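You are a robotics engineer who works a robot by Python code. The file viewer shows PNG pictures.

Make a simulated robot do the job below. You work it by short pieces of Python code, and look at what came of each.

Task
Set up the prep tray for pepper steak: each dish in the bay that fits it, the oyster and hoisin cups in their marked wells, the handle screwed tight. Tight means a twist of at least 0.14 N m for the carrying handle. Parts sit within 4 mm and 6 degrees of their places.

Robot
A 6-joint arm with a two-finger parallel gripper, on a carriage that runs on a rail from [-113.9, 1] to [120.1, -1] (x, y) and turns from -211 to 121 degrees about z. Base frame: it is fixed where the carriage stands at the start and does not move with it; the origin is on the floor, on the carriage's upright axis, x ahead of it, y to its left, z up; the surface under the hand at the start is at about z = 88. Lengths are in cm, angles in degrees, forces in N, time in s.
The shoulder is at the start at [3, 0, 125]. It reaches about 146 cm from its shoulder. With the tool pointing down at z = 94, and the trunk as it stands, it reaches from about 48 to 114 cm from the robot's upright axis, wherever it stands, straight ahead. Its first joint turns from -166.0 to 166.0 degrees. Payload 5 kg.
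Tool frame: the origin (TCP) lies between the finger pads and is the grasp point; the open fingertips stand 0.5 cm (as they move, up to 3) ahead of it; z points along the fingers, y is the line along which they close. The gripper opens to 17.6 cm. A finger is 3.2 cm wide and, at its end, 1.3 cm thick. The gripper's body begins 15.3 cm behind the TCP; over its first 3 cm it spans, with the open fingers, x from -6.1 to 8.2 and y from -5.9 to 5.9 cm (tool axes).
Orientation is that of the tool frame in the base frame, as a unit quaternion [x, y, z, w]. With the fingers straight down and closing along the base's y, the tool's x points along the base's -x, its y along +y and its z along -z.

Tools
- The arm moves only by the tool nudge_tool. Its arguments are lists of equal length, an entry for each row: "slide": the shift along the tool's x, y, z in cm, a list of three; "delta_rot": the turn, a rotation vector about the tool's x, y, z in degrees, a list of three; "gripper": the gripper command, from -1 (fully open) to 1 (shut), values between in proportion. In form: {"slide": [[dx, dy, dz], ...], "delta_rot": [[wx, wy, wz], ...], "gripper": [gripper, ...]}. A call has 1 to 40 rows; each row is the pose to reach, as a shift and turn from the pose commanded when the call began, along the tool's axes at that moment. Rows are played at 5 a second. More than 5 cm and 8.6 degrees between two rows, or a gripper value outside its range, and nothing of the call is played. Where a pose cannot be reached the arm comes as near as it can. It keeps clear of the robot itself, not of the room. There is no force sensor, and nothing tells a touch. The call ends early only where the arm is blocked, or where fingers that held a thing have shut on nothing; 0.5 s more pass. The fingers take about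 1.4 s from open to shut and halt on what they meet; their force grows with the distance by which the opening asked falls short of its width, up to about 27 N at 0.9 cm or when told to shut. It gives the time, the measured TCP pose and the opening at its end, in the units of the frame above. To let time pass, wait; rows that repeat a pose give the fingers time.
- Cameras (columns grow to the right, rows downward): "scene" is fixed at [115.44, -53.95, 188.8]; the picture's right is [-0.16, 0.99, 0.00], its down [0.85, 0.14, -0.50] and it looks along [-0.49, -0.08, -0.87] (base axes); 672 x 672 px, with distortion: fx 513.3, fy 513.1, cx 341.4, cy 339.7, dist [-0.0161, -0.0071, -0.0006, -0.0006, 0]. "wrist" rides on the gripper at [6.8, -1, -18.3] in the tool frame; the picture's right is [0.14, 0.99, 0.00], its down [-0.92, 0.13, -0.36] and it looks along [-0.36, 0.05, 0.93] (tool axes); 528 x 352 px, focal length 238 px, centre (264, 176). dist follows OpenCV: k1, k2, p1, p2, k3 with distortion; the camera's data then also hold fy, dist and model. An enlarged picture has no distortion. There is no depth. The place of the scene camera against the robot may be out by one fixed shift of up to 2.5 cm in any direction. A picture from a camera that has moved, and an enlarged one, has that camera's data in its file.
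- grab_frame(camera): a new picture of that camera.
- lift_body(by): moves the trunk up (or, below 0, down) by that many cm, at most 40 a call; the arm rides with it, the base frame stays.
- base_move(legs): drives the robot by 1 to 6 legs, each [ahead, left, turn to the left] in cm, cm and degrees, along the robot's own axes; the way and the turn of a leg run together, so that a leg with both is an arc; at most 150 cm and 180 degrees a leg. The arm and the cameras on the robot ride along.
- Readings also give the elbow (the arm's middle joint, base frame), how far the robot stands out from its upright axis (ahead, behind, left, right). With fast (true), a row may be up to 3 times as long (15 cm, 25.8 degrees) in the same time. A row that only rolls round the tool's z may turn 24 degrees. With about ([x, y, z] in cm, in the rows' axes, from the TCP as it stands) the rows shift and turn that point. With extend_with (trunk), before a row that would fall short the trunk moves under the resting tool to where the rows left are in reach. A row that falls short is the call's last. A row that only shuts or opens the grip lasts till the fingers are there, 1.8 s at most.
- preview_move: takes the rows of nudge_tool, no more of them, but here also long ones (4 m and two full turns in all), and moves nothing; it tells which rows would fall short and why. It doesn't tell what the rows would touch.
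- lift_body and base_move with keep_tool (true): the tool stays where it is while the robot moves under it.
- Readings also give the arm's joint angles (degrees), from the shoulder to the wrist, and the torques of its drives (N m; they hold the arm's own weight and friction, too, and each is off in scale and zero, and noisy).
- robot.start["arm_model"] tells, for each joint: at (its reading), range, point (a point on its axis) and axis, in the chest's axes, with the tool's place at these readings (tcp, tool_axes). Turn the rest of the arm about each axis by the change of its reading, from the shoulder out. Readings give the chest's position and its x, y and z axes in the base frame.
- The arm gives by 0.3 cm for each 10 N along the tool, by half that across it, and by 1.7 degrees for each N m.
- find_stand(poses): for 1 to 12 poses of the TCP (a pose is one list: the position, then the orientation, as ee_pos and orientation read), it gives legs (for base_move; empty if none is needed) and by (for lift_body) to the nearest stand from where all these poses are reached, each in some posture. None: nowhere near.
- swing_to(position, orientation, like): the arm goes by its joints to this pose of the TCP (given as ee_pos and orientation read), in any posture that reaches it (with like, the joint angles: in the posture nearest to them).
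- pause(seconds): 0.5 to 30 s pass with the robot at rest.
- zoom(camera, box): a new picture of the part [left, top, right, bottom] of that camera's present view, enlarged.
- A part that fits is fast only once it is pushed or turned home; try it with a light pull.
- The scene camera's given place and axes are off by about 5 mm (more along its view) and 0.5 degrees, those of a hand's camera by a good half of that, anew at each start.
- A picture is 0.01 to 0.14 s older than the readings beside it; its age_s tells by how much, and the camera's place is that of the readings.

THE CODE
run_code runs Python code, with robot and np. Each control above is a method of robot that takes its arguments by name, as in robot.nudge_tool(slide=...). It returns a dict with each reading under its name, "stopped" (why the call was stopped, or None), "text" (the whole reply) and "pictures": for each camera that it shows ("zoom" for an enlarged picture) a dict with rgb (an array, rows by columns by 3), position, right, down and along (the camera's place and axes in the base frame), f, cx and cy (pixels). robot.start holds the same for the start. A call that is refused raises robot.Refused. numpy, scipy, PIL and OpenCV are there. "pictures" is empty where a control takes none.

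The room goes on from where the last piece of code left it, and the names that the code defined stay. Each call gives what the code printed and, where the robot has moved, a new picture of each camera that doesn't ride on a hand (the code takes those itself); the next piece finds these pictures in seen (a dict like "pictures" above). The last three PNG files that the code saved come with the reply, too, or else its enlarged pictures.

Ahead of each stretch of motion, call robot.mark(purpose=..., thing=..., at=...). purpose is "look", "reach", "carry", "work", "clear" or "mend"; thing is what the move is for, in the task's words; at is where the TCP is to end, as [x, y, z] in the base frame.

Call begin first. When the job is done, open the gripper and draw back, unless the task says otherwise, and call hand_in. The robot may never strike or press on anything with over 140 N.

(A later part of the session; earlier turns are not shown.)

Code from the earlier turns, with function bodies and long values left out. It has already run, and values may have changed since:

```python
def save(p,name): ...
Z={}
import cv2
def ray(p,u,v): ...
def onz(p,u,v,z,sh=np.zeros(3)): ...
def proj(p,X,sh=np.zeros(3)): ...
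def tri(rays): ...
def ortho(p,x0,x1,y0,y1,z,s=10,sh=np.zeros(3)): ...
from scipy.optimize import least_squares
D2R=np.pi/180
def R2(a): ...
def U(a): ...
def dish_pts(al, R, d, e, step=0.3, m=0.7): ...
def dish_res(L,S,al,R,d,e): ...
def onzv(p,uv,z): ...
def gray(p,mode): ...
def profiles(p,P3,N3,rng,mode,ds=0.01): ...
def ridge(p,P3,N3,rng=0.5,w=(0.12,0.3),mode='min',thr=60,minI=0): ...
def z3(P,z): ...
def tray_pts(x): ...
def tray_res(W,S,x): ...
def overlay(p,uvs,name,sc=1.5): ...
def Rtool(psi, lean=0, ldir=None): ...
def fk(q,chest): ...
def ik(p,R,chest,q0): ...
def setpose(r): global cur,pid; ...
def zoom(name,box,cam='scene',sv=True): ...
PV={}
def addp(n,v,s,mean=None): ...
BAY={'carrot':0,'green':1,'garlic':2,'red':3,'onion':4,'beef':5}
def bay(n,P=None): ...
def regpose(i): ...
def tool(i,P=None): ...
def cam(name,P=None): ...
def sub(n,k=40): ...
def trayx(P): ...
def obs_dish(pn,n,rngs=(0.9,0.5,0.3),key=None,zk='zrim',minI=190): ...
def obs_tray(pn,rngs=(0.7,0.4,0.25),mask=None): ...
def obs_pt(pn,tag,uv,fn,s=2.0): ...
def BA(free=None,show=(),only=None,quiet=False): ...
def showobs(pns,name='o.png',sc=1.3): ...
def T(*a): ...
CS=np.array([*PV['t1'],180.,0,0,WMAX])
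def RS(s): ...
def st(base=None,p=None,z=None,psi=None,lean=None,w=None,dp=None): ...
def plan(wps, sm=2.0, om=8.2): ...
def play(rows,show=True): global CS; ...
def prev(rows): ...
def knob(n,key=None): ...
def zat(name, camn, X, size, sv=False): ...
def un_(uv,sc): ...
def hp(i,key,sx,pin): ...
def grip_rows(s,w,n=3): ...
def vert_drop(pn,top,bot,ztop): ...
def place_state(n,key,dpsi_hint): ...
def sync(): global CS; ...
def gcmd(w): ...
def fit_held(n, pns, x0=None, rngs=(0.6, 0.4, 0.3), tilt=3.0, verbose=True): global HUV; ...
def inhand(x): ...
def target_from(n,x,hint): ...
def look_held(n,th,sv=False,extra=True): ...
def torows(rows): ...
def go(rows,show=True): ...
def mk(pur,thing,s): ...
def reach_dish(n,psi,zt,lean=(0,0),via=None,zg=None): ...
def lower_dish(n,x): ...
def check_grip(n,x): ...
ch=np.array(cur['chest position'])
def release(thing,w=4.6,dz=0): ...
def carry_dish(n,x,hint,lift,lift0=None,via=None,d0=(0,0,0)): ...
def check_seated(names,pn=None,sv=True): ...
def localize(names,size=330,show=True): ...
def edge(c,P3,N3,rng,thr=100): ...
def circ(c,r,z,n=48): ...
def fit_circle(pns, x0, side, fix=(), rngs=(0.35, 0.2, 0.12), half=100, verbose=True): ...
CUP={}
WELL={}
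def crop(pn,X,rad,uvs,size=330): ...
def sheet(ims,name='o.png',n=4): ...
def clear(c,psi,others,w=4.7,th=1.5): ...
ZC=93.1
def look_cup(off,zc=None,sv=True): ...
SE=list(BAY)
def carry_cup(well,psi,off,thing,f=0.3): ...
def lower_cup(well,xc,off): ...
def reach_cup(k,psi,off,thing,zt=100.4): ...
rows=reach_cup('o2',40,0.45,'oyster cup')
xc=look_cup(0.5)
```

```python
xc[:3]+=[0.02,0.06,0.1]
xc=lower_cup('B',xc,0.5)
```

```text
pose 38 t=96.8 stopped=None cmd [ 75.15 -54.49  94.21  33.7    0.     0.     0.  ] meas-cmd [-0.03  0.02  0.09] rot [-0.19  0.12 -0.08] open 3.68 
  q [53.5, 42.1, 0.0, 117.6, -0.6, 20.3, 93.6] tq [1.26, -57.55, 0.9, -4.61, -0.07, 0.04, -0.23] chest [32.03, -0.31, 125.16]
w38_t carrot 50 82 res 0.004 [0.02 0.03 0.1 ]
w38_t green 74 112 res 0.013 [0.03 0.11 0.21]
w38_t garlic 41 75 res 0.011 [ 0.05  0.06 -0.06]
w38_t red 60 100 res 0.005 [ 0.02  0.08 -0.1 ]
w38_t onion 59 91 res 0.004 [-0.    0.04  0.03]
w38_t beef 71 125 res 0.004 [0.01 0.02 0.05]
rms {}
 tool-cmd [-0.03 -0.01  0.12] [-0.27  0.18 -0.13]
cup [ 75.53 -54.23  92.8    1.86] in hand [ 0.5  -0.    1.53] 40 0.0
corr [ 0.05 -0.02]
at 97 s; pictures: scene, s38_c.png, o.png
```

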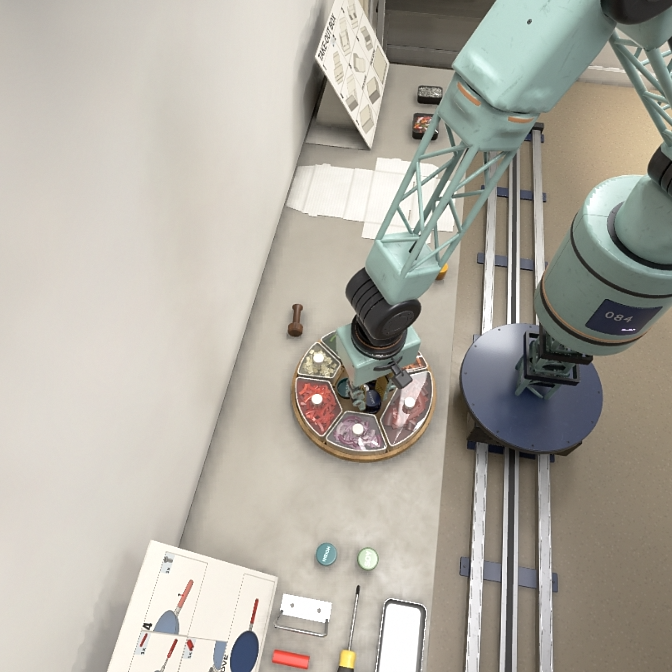

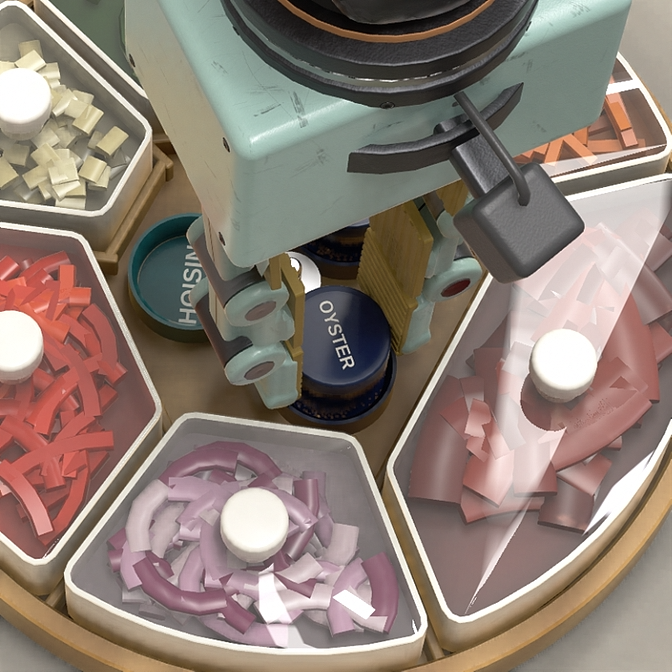

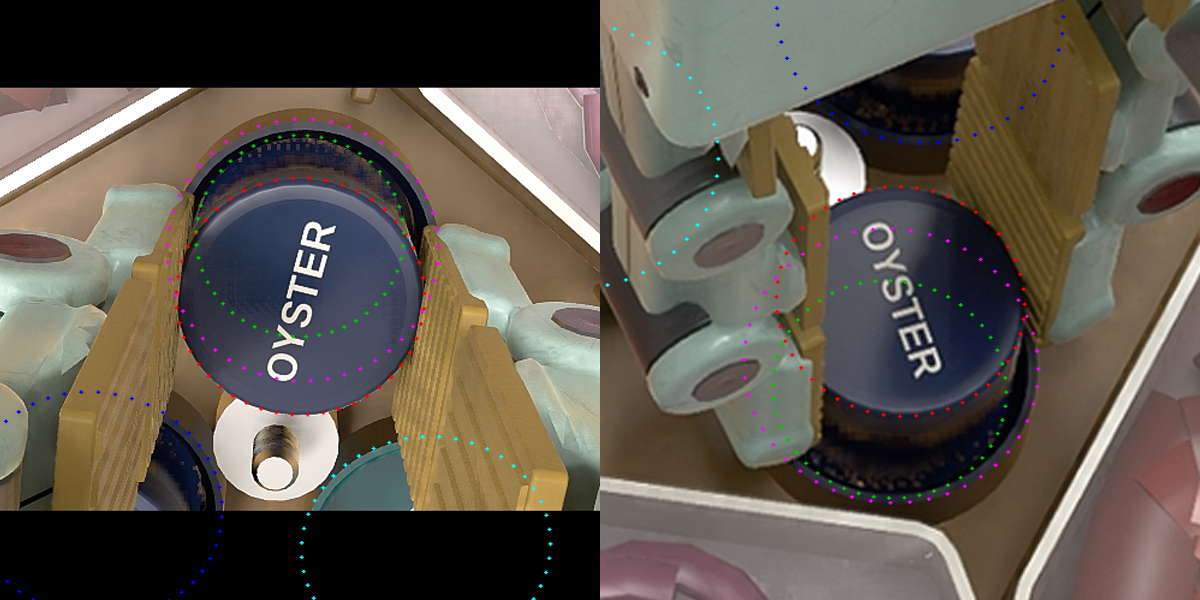

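```python
zat('w38_stud','wrist',[*PV['tray'][:2],90.8],88)
release('oyster cup',4.35)
go(reach_cup('h',88,-0.45,'hoisin cup'))
xc=look_cup(-0.45,91.55,sv=False);CUPDZ=PV[f't{pid}'][2]-91.55
t,R=tool(pid);off=R.inv().apply(xc[:3]-t)[0]
assert 3.5<cur['opening']<3.8 and abs(off+0.45)<0.25
go(carry_cup('H',95,off,'hoisin cup'))
localize(SE,360)
xc=look_cup(off);print('corr',WELL['H'][:2]-xc[:2])
```

```text
pose 40 t=101.7 stopped=None cmd [105.99 -57.68  93.1   88.     0.     0.     0.  ] meas-cmd [0.15 0.26 0.01] rot [-0.06  0.13  0.19] open 3.7 
  q [38.9, 55.6, 0.0, 81.8, -0.2, 42.7, 53.2] tq [0.15, -76.24, 0.97, -16.12, -0.39, -0.18, -0.18] chest [32.04, -0.33, 125.16]
cup [106.1  -58.1   91.55   1.86] in hand [-0.67 -0.01  1.56] 40 0.0
pose 41 t=106.0 stopped=None cmd [ 72.77 -59.    96.2   95.     0.     0.     0.  ] meas-cmd [0.07 0.06 0.1 ] rot [ 0.13  0.09 -0.03] open 3.7 
  q [57.3, 41.6, 0.0, 114.2, 0.0, 24.4, 27.8] tq [1.18, -61.54, 1.25, -11.27, -0.28, 0.05, 0.09] chest [32.04, -0.33, 125.16]
w41_t carrot 40 82 res 0.004 [ 0.02 -0.    0.11]
w41_t green 97 112 res 0.01 [-0.01 -0.04 -0.09]
w41_t garlic 23 75 res 0.006 [ 0.03 -0.06 -0.04]
w41_t red 34 100 res 0.014 [ 0.08  0.01 -0.29]
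w41_t onion 91 91 res 0.02 [ 0.06 -0.01 -0.05]
w41_t beef 66 125 res 0.006 [ 0.09 -0.02  0.15]
rms {}
 tool-cmd [0.06 0.07 0.03] [ 0.09  0.13 -0.04]
cup [ 72.87 -59.59  94.67   1.86] in hand [-0.67 -0.01  1.56] 40 0.012
corr [ 0.03 -0.01]
at 106 s; pictures: scene, s41_c.png, o.png
```

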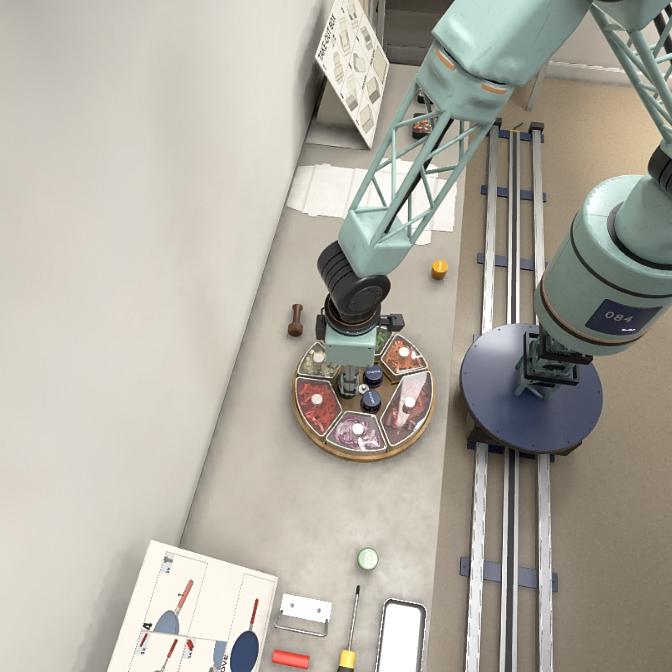

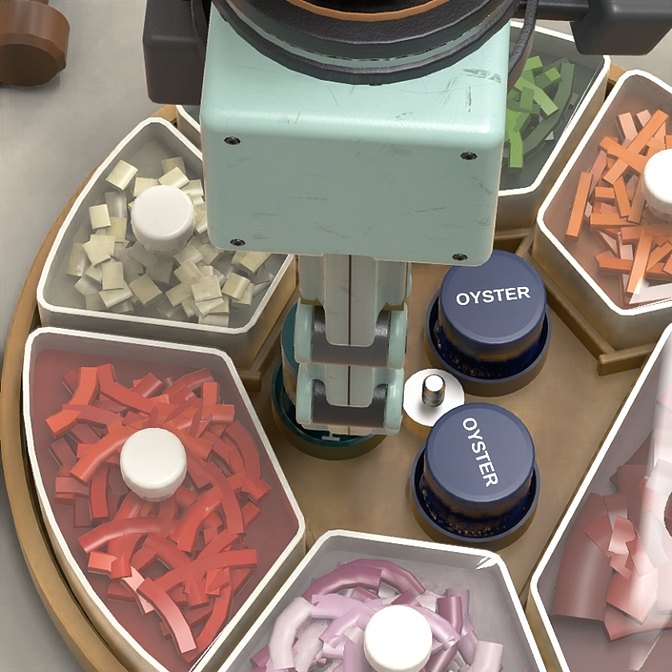

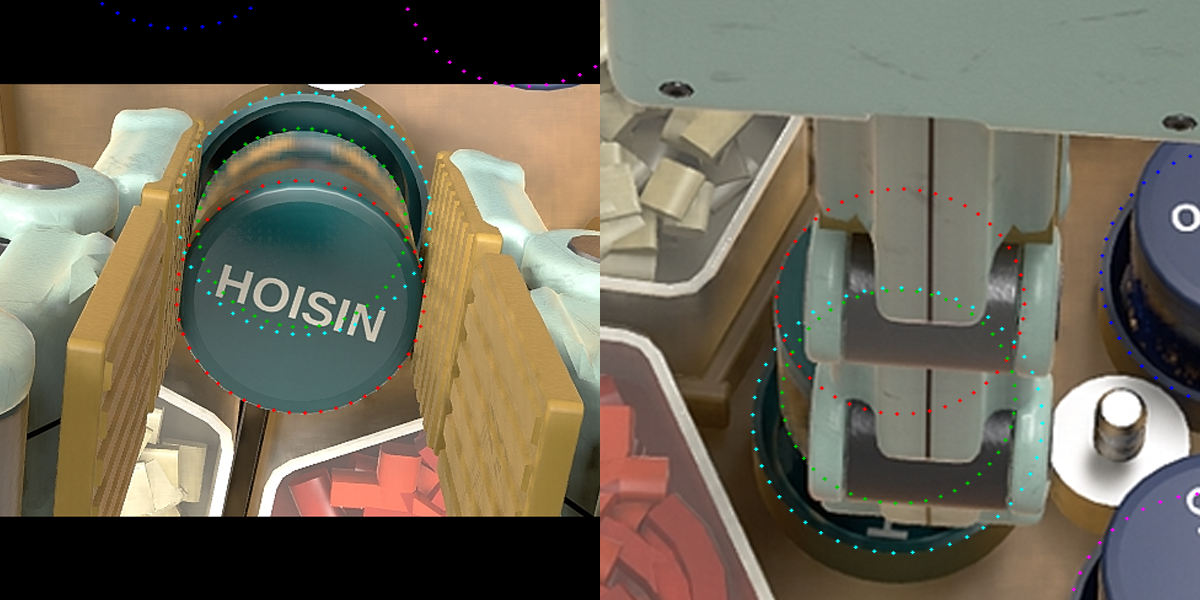

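```python
xc[:3]+=[0.0,0.03,0.03]
xc=lower_cup('H',xc,off)
zat(f'w{pid}_stud','wrist',[*PV['tray'][:2],90.8],88)
zat(f's{pid}_h','scene',[57.5,-73.7,89.5],112,True);zat(f'w{pid}_h','wrist',[57.5,-73.7,89.5],100,True);
```

```text
pose 42 t=107.3 stopped=None cmd [ 72.8  -59.03  94.2   95.     0.     0.     0.  ] meas-cmd [-0.    0.02  0.11] rot [-0.14  0.19 -0.07] open 3.7 
  q [57.2, 43.2, 0.0, 114.3, -0.6, 22.6, 28.5] tq [0.78, -61.9, 1.51, -10.13, 0.44, -0.65, -0.5] chest [32.02, -0.32, 125.16]
w42_t carrot 36 82 res 0.003 [ 0.01 -0.    0.15]
w42_t green 96 112 res 0.006 [-0.01 -0.03 -0.09]
w42_t garlic 14 75 res 0.008 [-0.28 11.65 -0.05]
w42_t red 29 100 res 0.005 [-0.   -0.    0.03]
w42_t onion 91 91 res 0.006 [-0.01 -0.    0.03]
w42_t beef 61 125 res 0.001 [-0.   -0.01  0.07]
rms {}
 tool-cmd [0.   0.03 0.1 ] [-0.12  0.18 -0.12]
cup [ 72.85 -59.68  92.75   1.86] in hand [-0.67 -0.01  1.56] 40 0.009
corr [0.05 0.08]
at 107 s; pictures: scene, o.png, s42_h.png, w42_h.png
```

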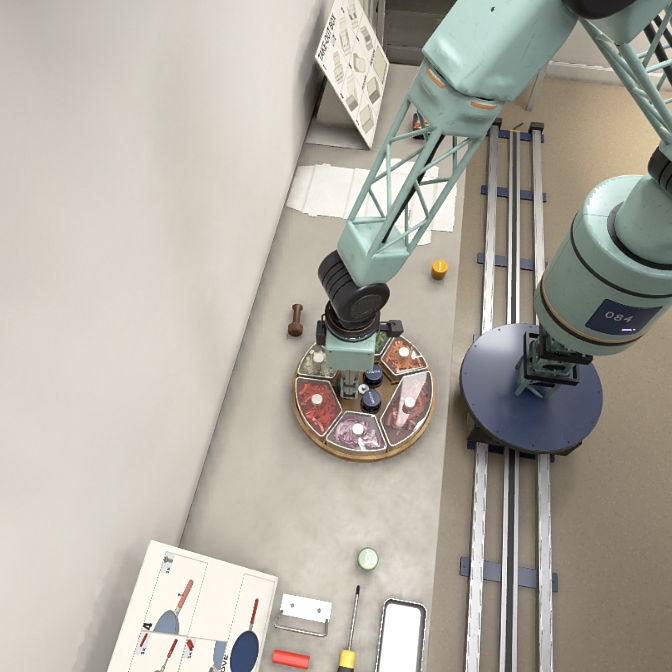

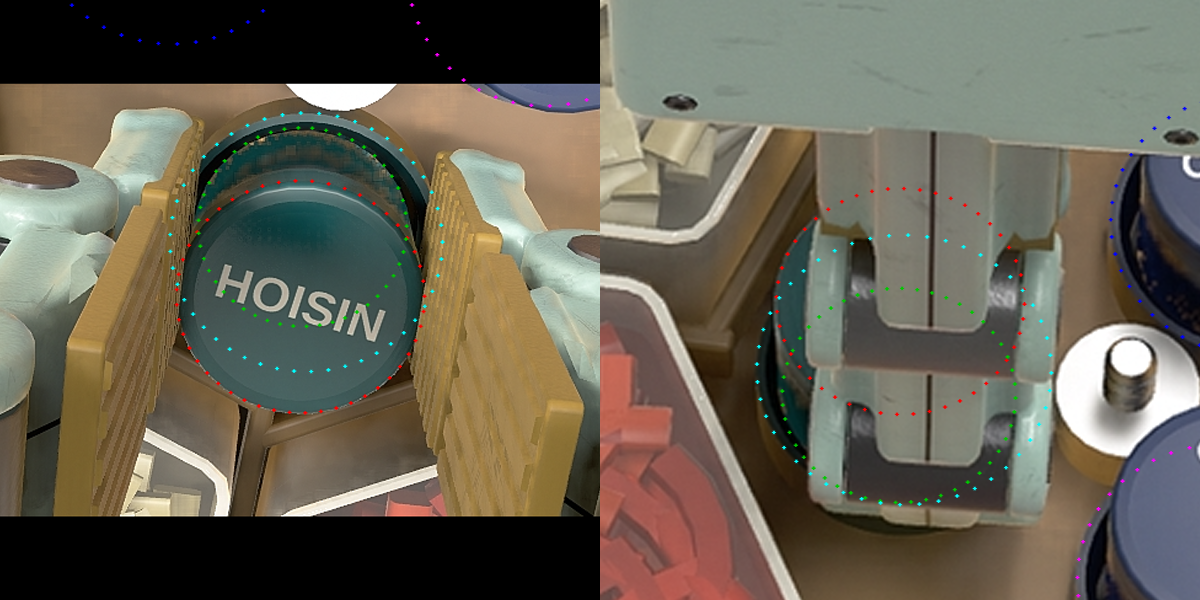

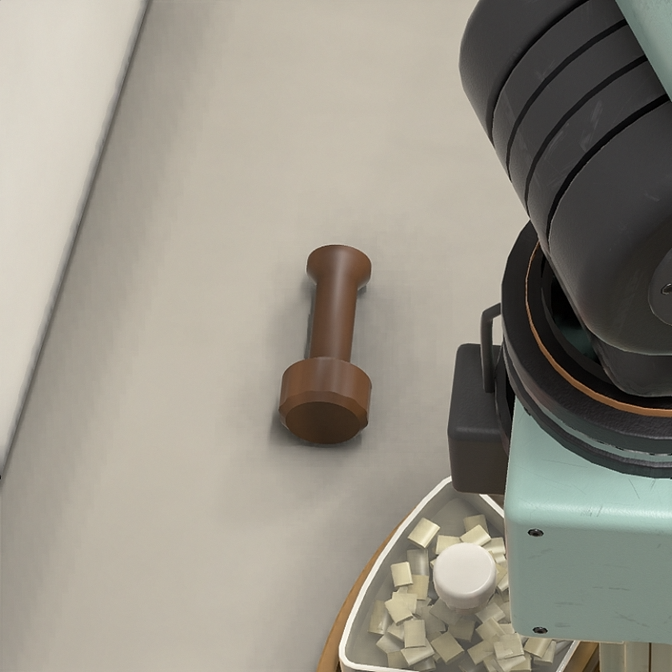

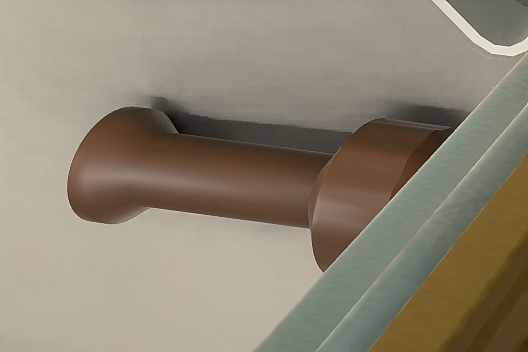

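```python
def hmask(p):
    a=cv2.GaussianBlur(p['rgb'].astype(np.float32),(0,0),0.7);r,g,b=a[...,0],a[...,1],a[...,2]
    return (r>1.2*g)&(r>25)&(g<1.9*b+8)&(r<190)&(g>b*1.02)
def hprofile(h):
    L,rf,rs,rh,s1,s2=h
    return np.array([(0,rf),(0.15,rf),(1.0,rs+0.03),(s1-0.45,rs),(s1,rh),(s2,rh),(L,rh-0.33)])
def hdist(c,uv,F,A,h):
    # signed distance of pixel rays to the handle solid
    pr=hprofile(h);ss=np.unique(np.r_[np.linspace(0,h[0],60),pr[:,0]]);rr=np.interp(ss,pr[:,0],pr[:,1])
    d=c['along']+np.outer((uv[:,0]-c['cx'])/c['f'],c['right'])+np.outer((uv[:,1]-c['cy'])/c['f'],c['down']);d/=np.linalg.norm(d,axis=1)[:,None]
    t0=d@(F+A*h[0]/2-c['position']);tt=t0[:,None]+np.linspace(-4.5,4.5,181)
    X=c['position']+tt[...,None]*d[:,None,:]-F;s=X@A;rad=np.sqrt(np.maximum((X**2).sum(-1)-s*s,0))
    poly=np.vstack([[0,-1],pr,[h[0],-1]]);Q=np.stack([s,rad],-1);dm=np.full(s.shape,1e9)
    for a,b in zip(poly[:-1],poly[1:]):
        e=b-a;u=np.clip(((Q-a)@e)/(e@e),0,1);dm=np.minimum(dm,np.linalg.norm(Q-a-u[...,None]*e,axis=-1))
    ins=(s>0)&(s<h[0])&(rad<np.interp(s,pr[:,0],pr[:,1]))
    return np.where(ins,-dm,dm).min(1)
def hcontour(pn,F,A,h,tol=0.45,n=90):
    m=cv2.morphologyEx(hmask(Z[pn]).astype('uint8'),cv2.MORPH_CLOSE,np.ones((5,5)))
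    cs,_=cv2.findContours(m,cv2.RETR_EXTERNAL,cv2.CHAIN_APPROX_NONE)
    c=cam(pn);mid=proj(c,F+A*h[0]/2);rad=6*c['f']/((F-c['position'])@c['along'])
    uv=np.vstack([k[:,0] for k in cs if len(k)>60]).astype(float);uv=uv[np.linalg.norm(uv-mid,axis=1)<rad]
    uv=uv[sub(len(uv),400)];uv=uv[abs(hdist(c,uv,F,A,h))<tol];return uv[sub(len(uv),n)]
def hcircles(F,A,h):
    e1=np.cross(A,[0.3,1,0]);e1/=np.linalg.norm(e1);e2=np.cross(A,e1);a=np.arange(30)*12*D2R;pr=hprofile(h)
    return [F+A*pr[i,0]+pr[i,1]*(np.outer(np.cos(a),e1)+np.outer(np.sin(a),e2)) for i in(0,2,4,5,6)]
def AX(hd,el): return np.r_[U(hd)*np.cos(el*D2R),np.sin(el*D2R)]
H=np.array([7.35,1.2,0.78,1.65,5.3,7.0]);up=np.array([0,0,1.])
y=np.r_[H,46.9,-72.45,88.1,54.1,-74.5,89.3,7,4.5]
st_p=['c','w1','w1_beef','w2_h'];ly_p=['s42_h','w42_h','w29_t']
for tol in(0.5,0.2):
    ob=[(p,cam(p),hcontour(p,y[6:9],up,y[:6],tol),0) for p in st_p]+[(p,cam(p),hcontour(p,y[9:12],AX(*y[12:]),y[:6],tol),1) for p in ly_p]
    f=lambda y:np.concatenate([hdist(c,uv,*((y[9:12],AX(*y[12:])) if l else (y[6:9],up)),y[:6]) for p,c,uv,l in ob])
    r=least_squares(f,y,loss='cauchy',f_scale=0.04,max_nfev=15);y=r.x
    print(y,np.median(abs(r.fun)))
H=y[:6];HF=y[9:12];HA=AX(*y[12:]);HHD=y[12];HEL=y[13];ZT=y[8]
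sheet([crop(p,(HF+HA*3.6 if l else y[6:9]+up*3.6),5.2,hcircles(*((HF,HA) if l else (y[6:9],up)),H)) for p,c,uv,l in ob])
```

```text
[  7.55   1.19   0.73   1.63   5.64   7.22  47.01 -72.46  88.    54.09 -74.3   89.26   7.11   4.26] 0.018416360235711686
[  7.55   1.19   0.73   1.63   5.64   7.22  47.01 -72.46  88.    54.08 -74.31  89.26   7.12   4.26] 0.017804531880132847
at 107 s; pictures: o.png
```

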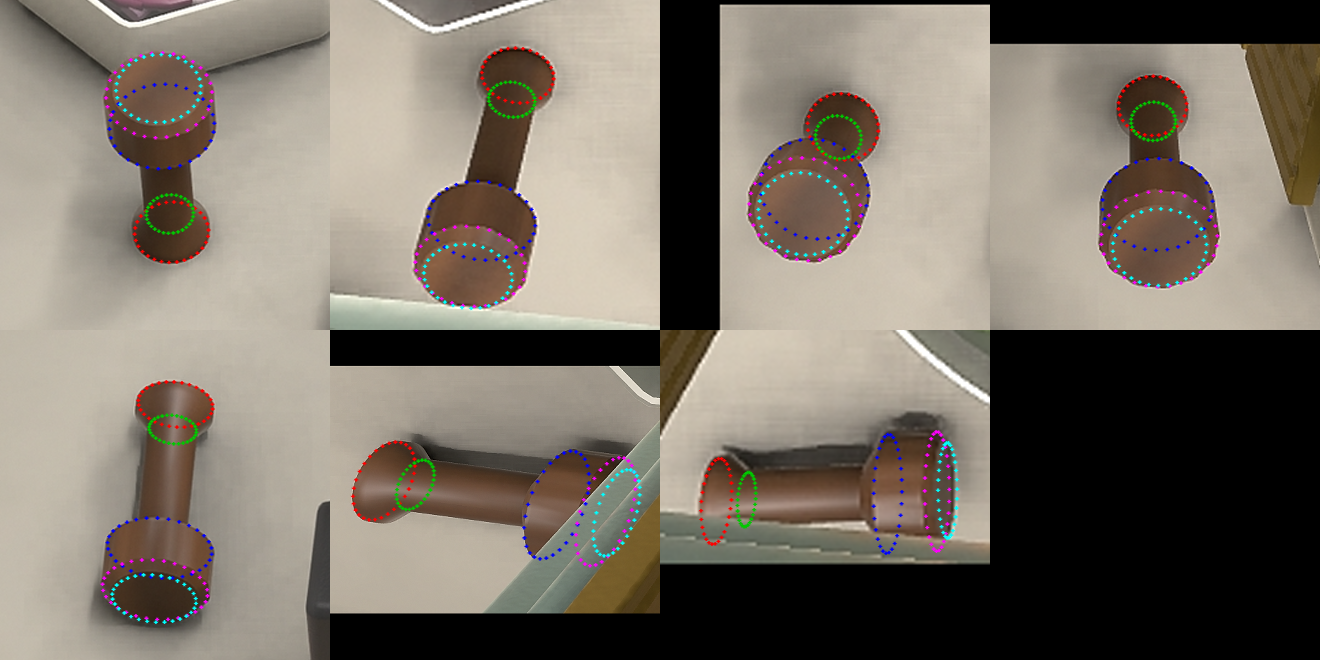

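```python
ZT=88.08
def hand_pts(w):
    P_=[]
    def box(x0,x1,y0,y1,z0,z1,n=0.5):
        g=np.meshgrid(*[np.linspace(a,b,max(2,int(abs(b-a)/n)+1)) for a,b in((x0,x1),(y0,y1),(z0,z1))]);P_.append(np.stack(g,-1).reshape(-1,3))
    for s in(-1,1):
        box(-1.6,1.6,s*w/2,s*(w/2+1.4),-1,2.95);box(-0.8,0.8,s*w/2,s*(w/2+2.0),-1,1.6);box(-1.8,1.8,s*w/2,s*(w/2+2.9),-5,-0.5);box(-1.8,1.8,s*w/2,s*(w/2+3.4),-15.3,-5)
    box(-4,4,-5.9,5.9,-26,-15.3,1);box(-6.1,8.2,-2.5,2,-22,-15.3,1)
    return np.vstack(P_)
def room(s):
    X=s[:3]+RS(s).apply(hand_pts(max(s[6],3.2)));rr=np.linalg.norm(X[:,:2]-PV['tray'][:2],axis=1)
    cyl=lambda r,R,z:(np.hypot(np.maximum(r-R,0),np.maximum(X[:,2]-z,0))+np.minimum(np.maximum(r-R,X[:,2]-z),0)).min()
    return np.array([X[:,2].min()-ZT,X[:,1].min()+85.1,cyl(rr,15.3,90.8),cyl(rr,14.3,92.8),min(cyl(np.linalg.norm(X[:,:2]-knob(n,'S'+n),axis=1),1.1,94.85) for n in BAY)])
HC=HF+6.4*HA;print(HC)
def about(P_,local,psi,lean,w):
    s=np.array([0,0,0,psi,*lean,w],float);s[:3]=P_-RS(s).apply(local);return s
for be in(20,25,30,35):
    for ox in(-0.5,):
        dep=(HC[2]-ZT-0.35-(1.6+ox)*np.sin(be*D2R))/np.cos(be*D2R);loc=np.array([ox,0,2.95-dep])
        s=about(HC,loc,180+HHD,be*U(HHD),4.9);e=about(np.array([50,-68,ZT+6.4]),loc,180+HHD,(be-90+HEL)*U(HHD),4.9)
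        q0,_=ik(s[:3],RS(s),ch,[70,45,0,105,-30,30,-50]);q1,_=ik(e[:3],RS(e),ch,[90,45,0,105,70,50,-140])
        print(be,loc,'pick',room(s),q0.round(0),'place',room(e),q1.round(0))
```

```text
[ 60.42 -73.52  89.74]
20 [-0.5   0.    1.96] pick [0.35 5.81 1.11 1.39 5.04] [ 63.  52.   0.  99. -30.  40. -45.] place [ 4.08  7.86  8.95  9.18 11.81] [ 103.   60.   -0.  107.   65.   71. -167.]
25 [-0.5   0.    2.02] pick [0.35 5.89 0.92 1.1  4.34] [ 61.  53.  -0.  97. -34.  45. -41.] place [ 4.11  7.94  8.94  9.17 11.82] [ 103.   58.    0.  108.   64.   66. -166.]
30 [-0.5   0.    2.08] pick [0.35 5.97 0.71 0.79 3.59] [ 59.  54.  -0.  96. -37.  49. -37.] place [ 4.17  8.06  8.91  9.15 11.82] [ 101.   56.    0.  109.   63.   62. -164.]
35 [-0.5   0.    2.12] pick [0.35 6.05 0.51 0.51 2.81] [ 57.  56.   0.  94. -40.  54. -34.] place [ 4.25  8.19  8.88  9.14 11.83] [ 100.   53.    0.  111.   62.   57. -161.]
at 107 s; pictures: none, as the robot has not moved
```

```python
be=25;LOC=np.array([-0.5,0,2.02])
gs=about(HC-[0.05,0.05,0],LOC,180+HHD,be*U(HHD),4.9)
release('hoisin cup',4.35)
rows=plan([(st(z=100.4),2.2),(st(gs,z=98.3,dp=[0,-0.3,0]),4.0),(st(gs,dp=[0,0,1.5]),2.0),(gs,0.9)])
rm=np.array([room(s) for s in rows]);print(rm[2:].min(0));prev(rows)
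assert rm[2:].min()>0.3
mk('mend','handle',gs);go(rows)
zat(f'w{pid}_h','wrist',HF+4.5*HA,150,True);zat(f's{pid}_h','scene',HC,112,True)
localize(['green','garlic'],300)
sheet([crop(p,HF+HA*4.6,6.2,hcircles(HF,HA,H),600) for p in(f'w{pid}_h',f's{pid}_h')],n=2)
t,R=tool(pid);print(R.inv().apply(HC-t))
```

```text
[0.35 5.69 0.96 1.17 0.68]
every row is in reach
pose 44 t=112.5 stopped=None cmd [ 60.76 -73.52  91.78 187.12  24.81   3.1    4.9 ] meas-cmd [ 0.2  -0.05 -0.07] rot [ 0.11  0.08 -0.07] open 4.98 
  q [61.0, 53.1, 0.0, 97.0, -33.6, 45.2, -40.8] tq [1.26, -72.15, 2.33, -11.41, -0.81, 1.19, -0.18] chest [32.04, -0.32, 125.16]
w44_t green 84 112 res 0.005 [ 0.08 -0.04  0.06]
numpy/_core/fromnumeric.py:3860: RuntimeWarning: Mean of empty slice.
  return _methods._mean(a, axis=axis, dtype=dtype,
numpy/_core/_methods.py:144: RuntimeWarning: invalid value encountered in scalar divide
  ret = ret.dtype.type(ret / rcount)
w44_t garlic 0 75 res nan [   0.06   -0.02 -616.04]
rms {}
 tool-cmd [ 0.12 -0.03 -0.06] [ 0.14  0.08 -0.06]
[-0.42  0.08  2.  ]
at 113 s; pictures: scene, w44_h.png, s44_h.png, o.png
```

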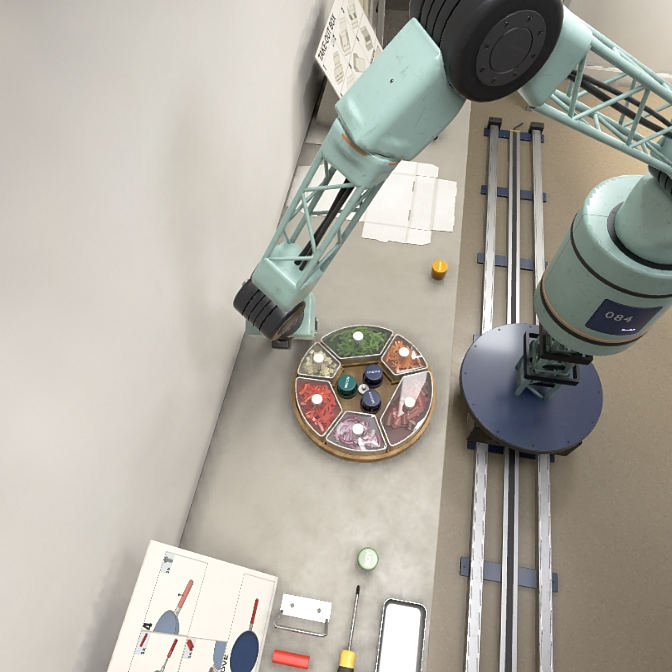

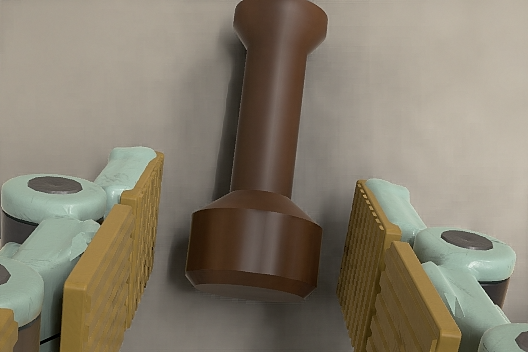

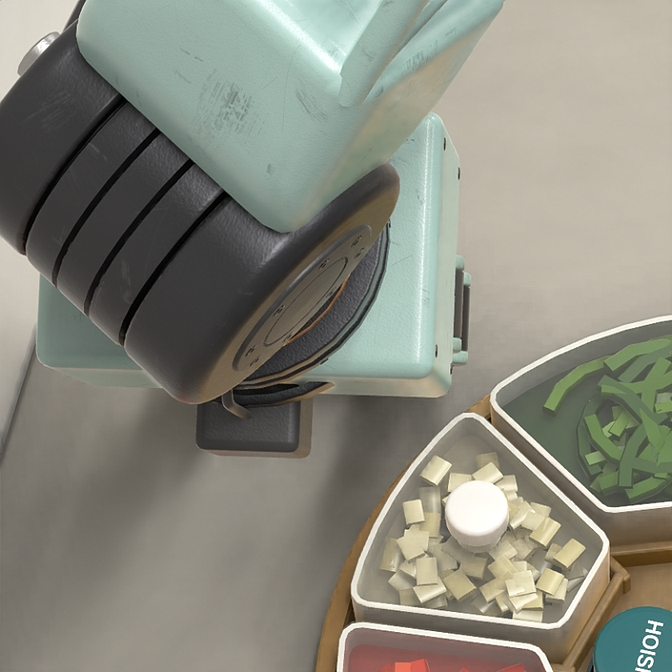

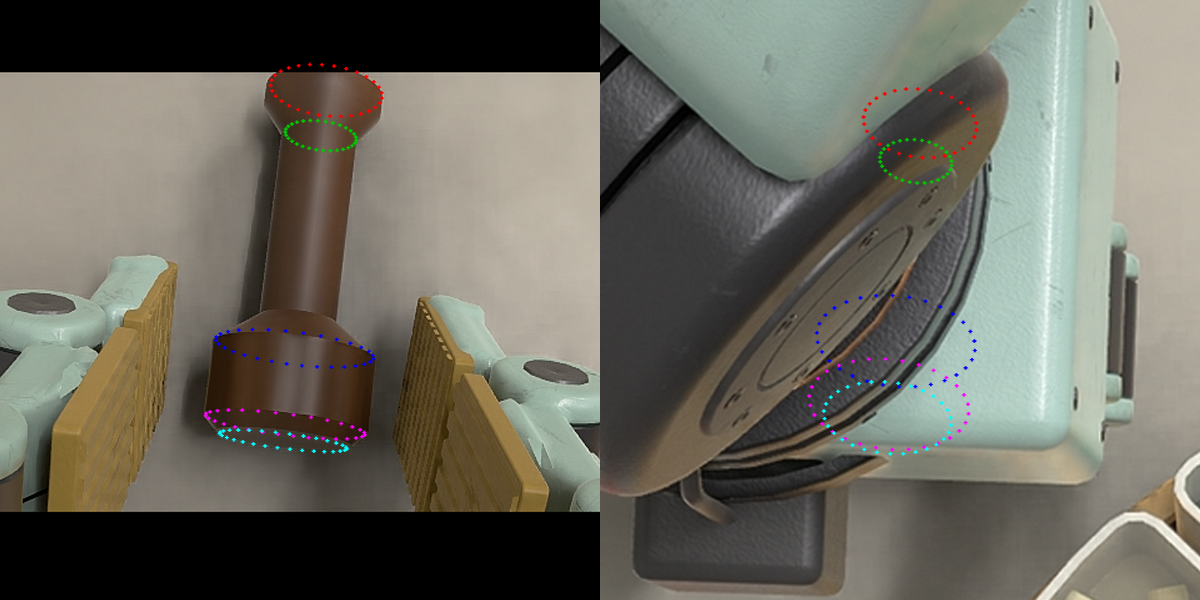

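```python
go(np.array([st(w=0)]*2))
zat(f'w{pid}_h','wrist',HF+3.8*HA,170,True);HBOX=pid
def erect_rows(end,dpsi,n=16):
    out=[st(dp=[0,0,0.4]),st(dp=[0,0,1.0])];P0=CS[:3]+RS(CS).apply(LOC)
    v=np.minimum(1,np.minimum(np.arange(1,n+1),np.arange(n,0,-1))/3);fs=np.cumsum(v)/v.sum()
    for f in fs:
        el=HEL+(90-HEL)*f;hd=HHD+dpsi*f
        z=ZT+1.3+6.4*np.sin(el*D2R)+1.2*np.cos(el*D2R)
        out.append(about(np.r_[P0[:2]+(np.array(end)-P0[:2])*f,z],LOC,180+hd,(be-(el-HEL))*U(hd),0))
    return np.array(out)
rows=erect_rows([52,-70],-10);q=np.array(cur['joint angles'])
for s in rows:
    q,e=ik(s[:3],RS(s),ch,q);print(s[:6],q.round(0),room(s).round(1))
prev(rows)
```

```text
pose 45 t=113.5 stopped=None cmd [ 60.76 -73.52  91.78 187.12  24.81   3.1    0.  ] meas-cmd [ 0.2  -0.07 -0.06] rot [ 0.1   0.05 -0.06] open 3.33 
  q [61.0, 53.0, 0.0, 97.1, -33.6, 45.1, -40.8] tq [0.97, -72.52, 1.44, -11.25, -1.14, 1.18, -0.18] chest [32.04, -0.33, 125.16]
[ 60.76 -73.52  92.18 187.12  24.81   3.1 ] [ 61.  53.  -0.  97. -34.  45. -41.] [0.7 6.1 1.7 1.8 4.7]
[ 60.76 -73.52  92.78 187.12  24.81   3.1 ] [ 61.  52.   0.  98. -33.  45. -41.] [1.3 6.1 2.1 2.  4.9]
[ 60.49 -73.44  93.33 186.88  22.79   2.75] [ 62.  51.  -0.  98. -32.  44. -43.] [1.9 6.1 2.7 2.3 5.5]
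[ 59.95 -73.29  93.79 186.4   18.76   2.1 ] [ 64.  50.  -0. 100. -28.  40. -47.] [2.4 6.1 3.3 2.7 6.5]
[ 59.13 -73.06  94.43 185.69  12.69   1.26] [ 66.  48.  -0. 102. -21.  36. -54.] [3.1 6.1 3.7 3.4 7.6]
[ 58.31 -72.82  95.01 184.97   6.6    0.57] [ 69.  46.  -0. 104. -12.  32. -64.] [3.8 6.2 3.9 4.2 8.6]
[ 57.5  -72.58  95.54 184.26   0.5    0.04] [ 73.  45.  -0. 106.  -1.  29. -76.] [4.5 6.3 4.3 4.9 8.8]
[ 56.68 -72.34  95.99 183.55  -5.61  -0.35] [ 76.  44.   0. 108.  12.  27. -90.] [4.8 6.5 4.7 5.1 9. ]
[ 55.88 -72.08  96.36 182.83 -11.73  -0.58] [  79.   44.    0.  109.   26.   27. -105.] [5.1 6.7 5.2 5.4 9.3]
[ 55.09 -71.82  96.66 182.12 -17.86  -0.66] [  82.   44.   -0.  111.   39.   29. -119.] [5.3 6.9 5.7 5.7 9.7]
[ 54.31 -71.56  96.87 181.4  -23.99  -0.59] [  85.   44.   -0.  112.   49.   32. -131.] [ 5.4  7.3  6.2  6.1 10.1]
[ 53.54 -71.29  97.   180.69 -30.12  -0.36] [  89.   45.    0.  113.   58.   36. -141.] [ 5.6  7.7  6.7  6.5 10.2]
[ 52.79 -71.02  97.03 179.97 -36.24   0.02] [  92.   47.    0.  113.   64.   41. -149.] [ 5.6  8.2  7.2  6.9 10.3]
[ 52.06 -70.74  96.99 179.26 -42.37   0.55] [  94.   48.   -0.  114.   68.   46. -155.] [ 5.6  8.6  7.6  7.3 10.5]
[ 51.35 -70.46  96.85 178.55 -48.48   1.23] [  97.   51.   -0.  114.   71.   52. -160.] [ 5.6  9.   8.   7.7 10.8]
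[ 50.66 -70.18  96.63 177.83 -54.58   2.07] [ 100.   53.    0.  114.   74.   57. -164.] [ 5.5  9.4  8.3  8.1 11. ]
[ 50.22 -69.99  96.44 177.36 -58.64   2.71] [ 101.   55.   -0.  114.   75.   61. -167.] [ 5.5  9.7  8.4  8.4 11.2]
[ 50.   -69.9   96.33 177.12 -60.67   3.06] [ 102.   56.   -0.  113.   75.   63. -168.] [ 5.4  9.9  8.5  8.5 11.3]
every row is in reach
at 114 s; pictures: scene, w45_h.png
```

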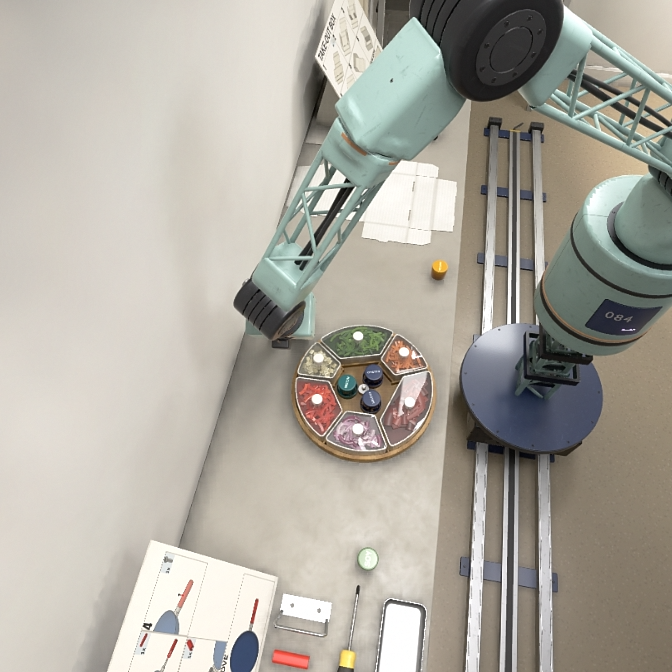

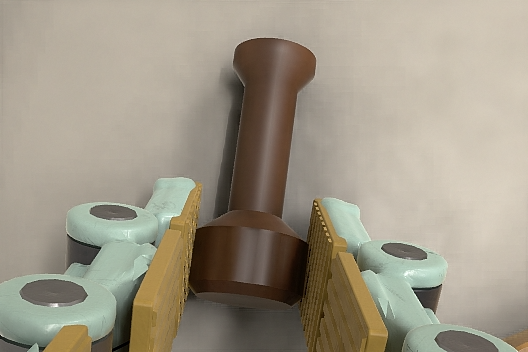

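```python
rows=erect_rows([52,-69],0);mk('mend','handle',rows[-1]-[0,0,1.3,0,0,0,0]);go(rows)
def look_handle(F0,A0=up,tols=(0.5,0.2),fitit=True):
    i=pid;zat(f'w{i}_h','wrist',F0+3.8*A0,150);zat(f's{i}_h','scene',F0+3.8*A0,112,True)
    pns=[f'w{i}_h',f's{i}_h'];y=np.r_[F0,A0[:2]/A0[2]];ax=lambda y:np.r_[y[3:5],1]/np.linalg.norm(np.r_[y[3:5],1])
    for tol in (tols if fitit else ()):
        ob=[(cam(p),hcontour(p,y[:3],ax(y),H,tol)) for p in pns]
        r=least_squares(lambda y:np.concatenate([hdist(c,uv,y[:3],ax(y),H) for c,uv in ob]),y,loss='cauchy',f_scale=0.04,max_nfev=15);y=r.x
    print('foot',y[:3],'tilt',y[3:]/D2R, 'head',y[:3]+6.4*ax(y))
    sheet([crop(p,y[:3]+ax(y)*3.7,5.2,hcircles(y[:3],ax(y),H),600) for p in pns],n=2)
    return y[:3],ax(y)
F,A=look_handle(np.array([52,-69,ZT+1.3]))
```

```text
pose 46 t=117.6 stopped=None cmd [ 50.01 -69.25  96.33 187.12 -60.27  -7.53   0.  ] meas-cmd [ 0.05  0.01 -0.04] rot [-0.03  0.06  0.02] open 3.33 
  q [100.9, 56.9, 0.0, 107.5, 64.7, 66.4, -163.8] tq [0.42, -70.14, 1.23, -7.14, 0.62, 3.06, -0.24] chest [32.04, -0.32, 125.16]
foot [ 52.09 -68.95  89.21] tilt [-0.17 -0.05] head [ 52.07 -68.96  95.61]
at 118 s; pictures: scene, s46_h.png, o.png
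```

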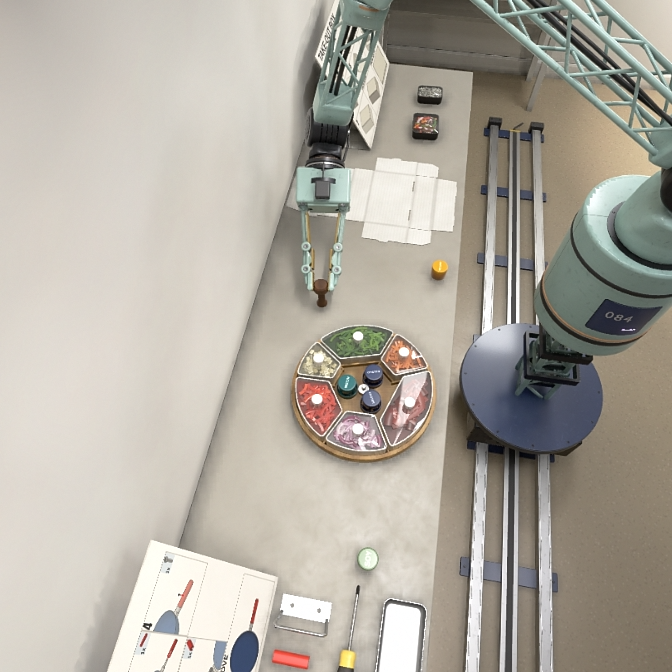

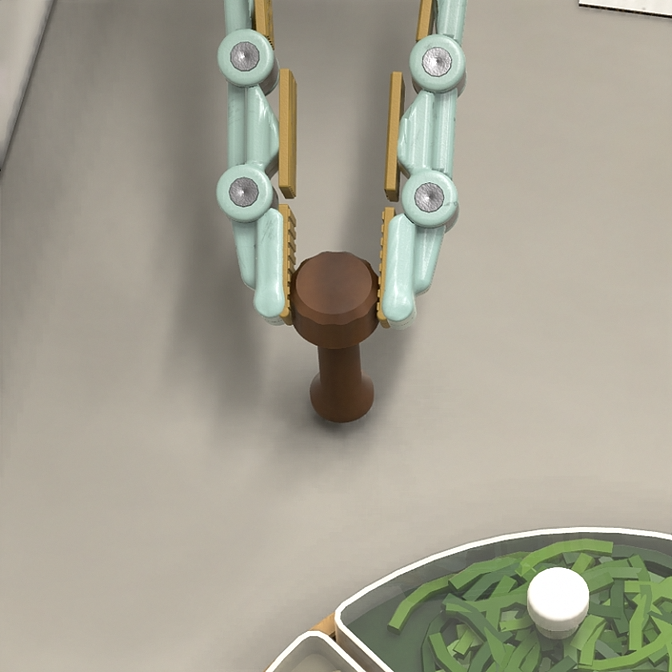

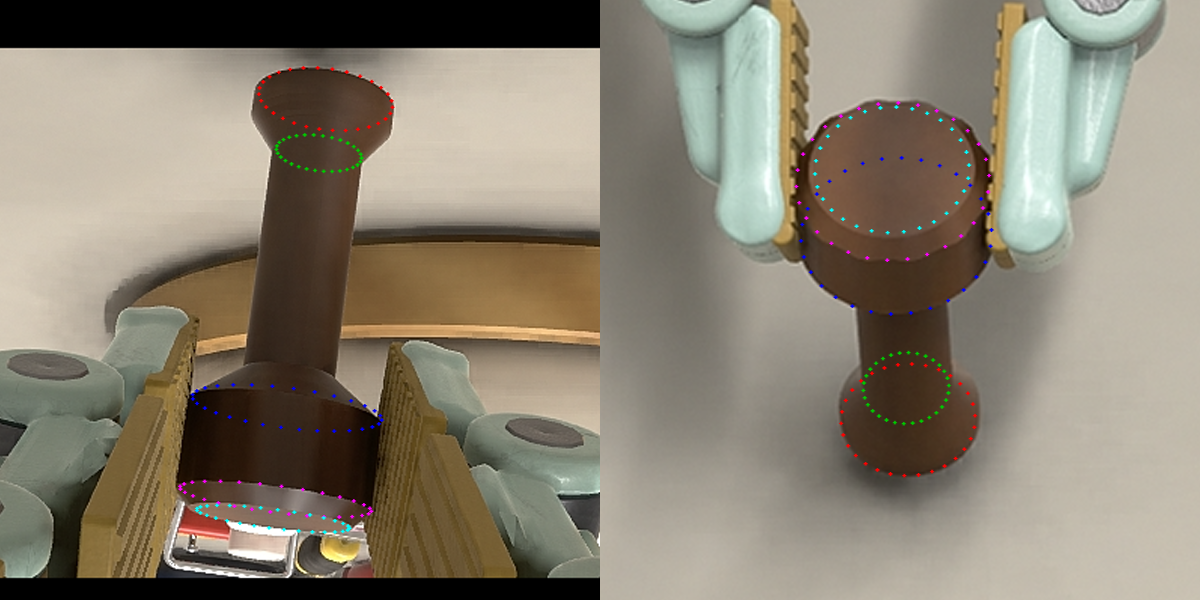

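```python
go(plan([(st(dp=[0,0,-1.22]),0.5)],sm=1.5))
F,A=look_handle(F-[0,0,1.22])
assert F[2]<88.2 and np.linalg.norm(A[:2])<0.04
go(np.array([st(w=3.6),st(w=5.2)]))
F,A=look_handle(F)
```

```text
pose 47 t=118.7 stopped=None cmd [ 50.01 -69.25  95.11 187.12 -60.27  -7.53   0.  ] meas-cmd [-0.01  0.06  0.07] rot [0.02 0.05 0.08] open 3.33 
  q [100.9, 57.8, 0.0, 107.1, 64.9, 66.2, -164.3] tq [1.9, -70.58, 1.04, -6.43, 0.61, 2.97, -0.31] chest [32.05, -0.34, 125.15]
foot [ 52.08 -68.91  88.11] tilt [-0.39 -0.49] head [ 52.04 -68.96  94.5 ]
pose 48 t=119.7 stopped=None cmd [ 50.01 -69.25  95.11 187.12 -60.27  -7.53   5.2 ] meas-cmd [-0.02  0.07  0.08] rot [0.   0.07 0.05] open 5.24 
  q [100.9, 57.8, 0.0, 107.2, 65.0, 66.1, -164.4] tq [1.64, -68.82, 1.93, -5.44, 0.54, 3.09, -0.28] chest [32.04, -0.33, 125.16]
foot [ 52.12 -68.9   87.96] tilt [-0.04 -0.16] head [ 52.12 -68.92  94.36]
at 120 s; pictures: scene, s47_h.png, s48_h.png, o.png
```

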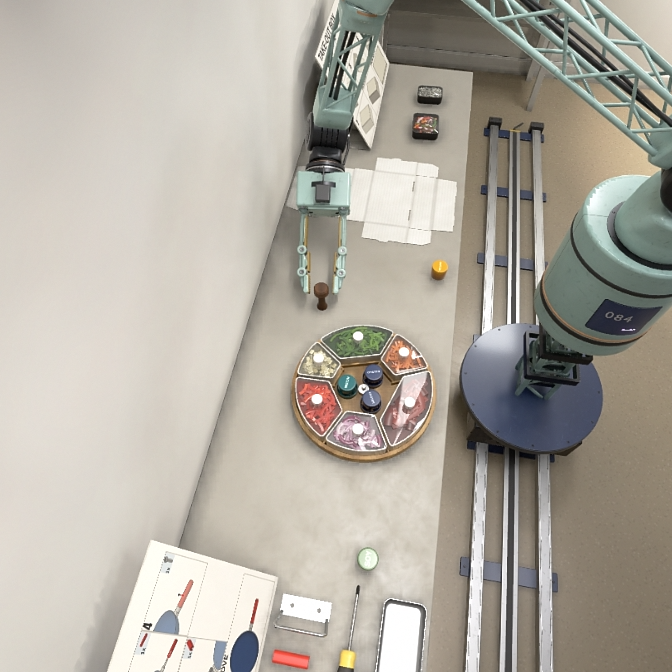

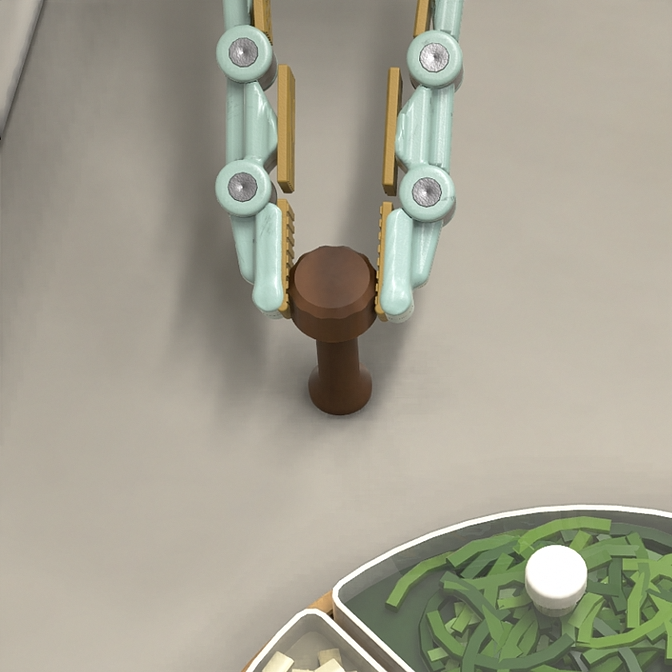

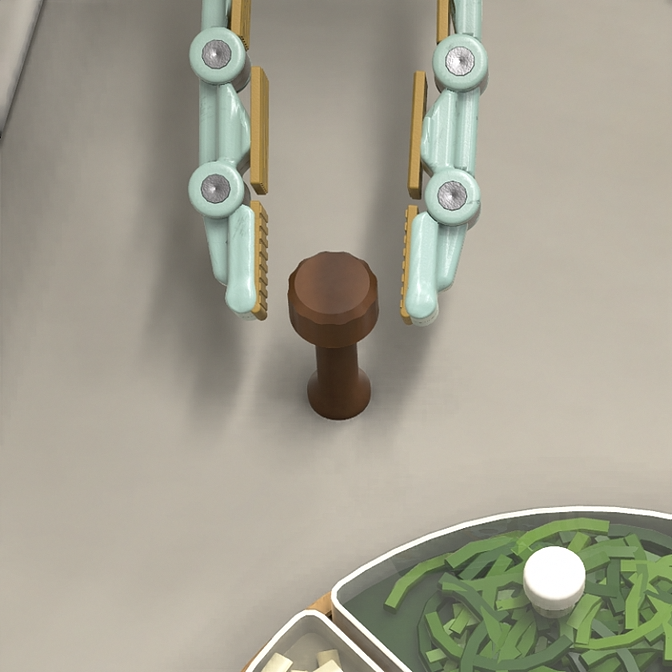

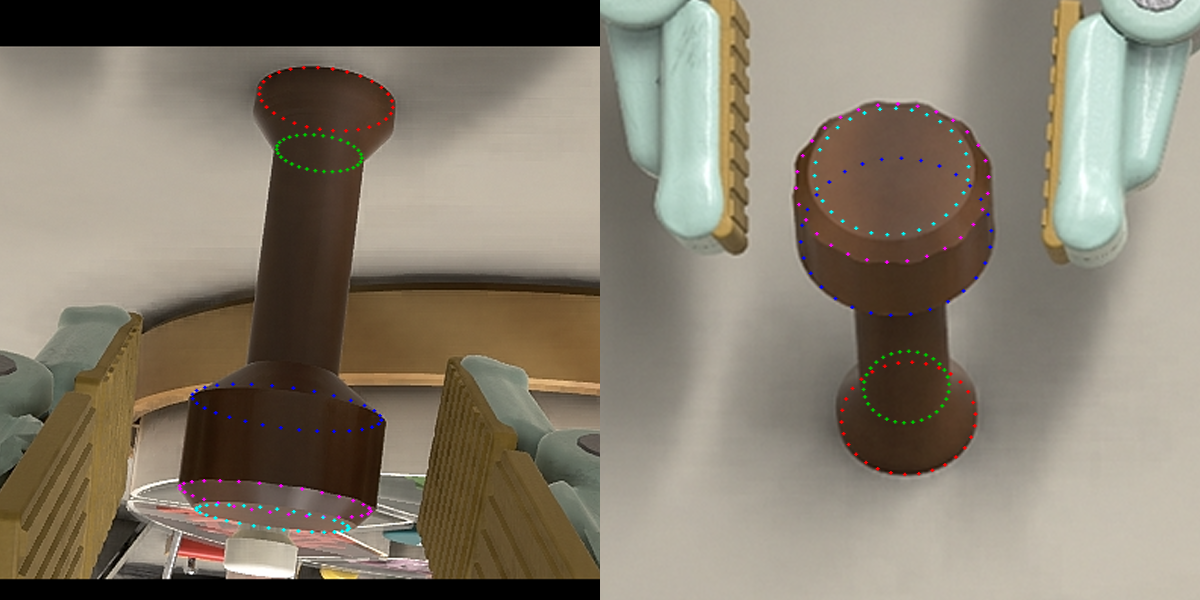

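```python
HCs=F+6.4*up;P0=CS[:3]+RS(CS).apply(LOC);LOC2=np.array([0,0,1.5]);l0=CS[4:6].copy()
n=11;v=np.minimum(1,np.minimum(np.arange(1,n+1),np.arange(n,0,-1))/3);fs=np.cumsum(v)/v.sum()
rows=np.array([about(P0+(HCs-[0.1,0.03,0]-P0)*f,LOC+(LOC2-LOC)*f,CS[3],l0*(1-f),5.2) for f in fs])
mk('reach','handle',rows[-1]);go(rows)
localize(SE,300)
F,A=look_handle(F);t,R=tool(pid);print('in hand',R.inv().apply(F+6.4*A-t))
S_top=T(('f',334,314),('w1_tray',265,210));print(S_top)
sheet([crop(p,[*PV['tray'][:2],90.8],1.8,[circ(PV['tray'],0.3,91.25,16),circ(PV['tray'],1.12,90.42)],400) for p in('f','w34_stud','w38_stud','w42_stud')],'o2.png',n=4)
```

```text
pose 49 t=122.4 stopped=None cmd [ 52.02 -68.93  95.86 187.12  -0.    -0.     5.2 ] meas-cmd [ 0.07 -0.13  0.04] rot [-0.15 -0.25  0.22] open 5.24 
  q [76.2, 42.3, 0.0, 113.1, 0.2, 24.4, -83.8] tq [0.36, -61.83, 1.14, -10.14, -0.31, 0.15, -0.21] chest [32.02, -0.34, 125.16]
w49_t carrot 31 82 res 0.008 [0.12 0.04 0.02]
w49_t green 64 112 res 0.008 [ 0.14 -0.02 -0.11]
w49_t garlic 62 75 res 0.009 [ 0.14 -0.01 -0.08]
w49_t red 0 100 res nan [0. 0. 0.]
w49_t onion 0 91 res nan [0. 0. 0.]
w49_t beef 0 125 res nan [0. 0. 0.]
rms {}
 tool-cmd [-0.01 -0.12  0.01] [-0.2  -0.24  0.26]
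foot [ 52.08 -68.92  87.93] tilt [0.24 0.03] head [ 52.11 -68.92  94.33]
in hand [-0.11  0.12  1.54]
(array([ 72.58, -56.18,  91.31]), np.float64(0.0))
at 122 s; pictures: scene, s49_h.png, o.png, o2.png
```

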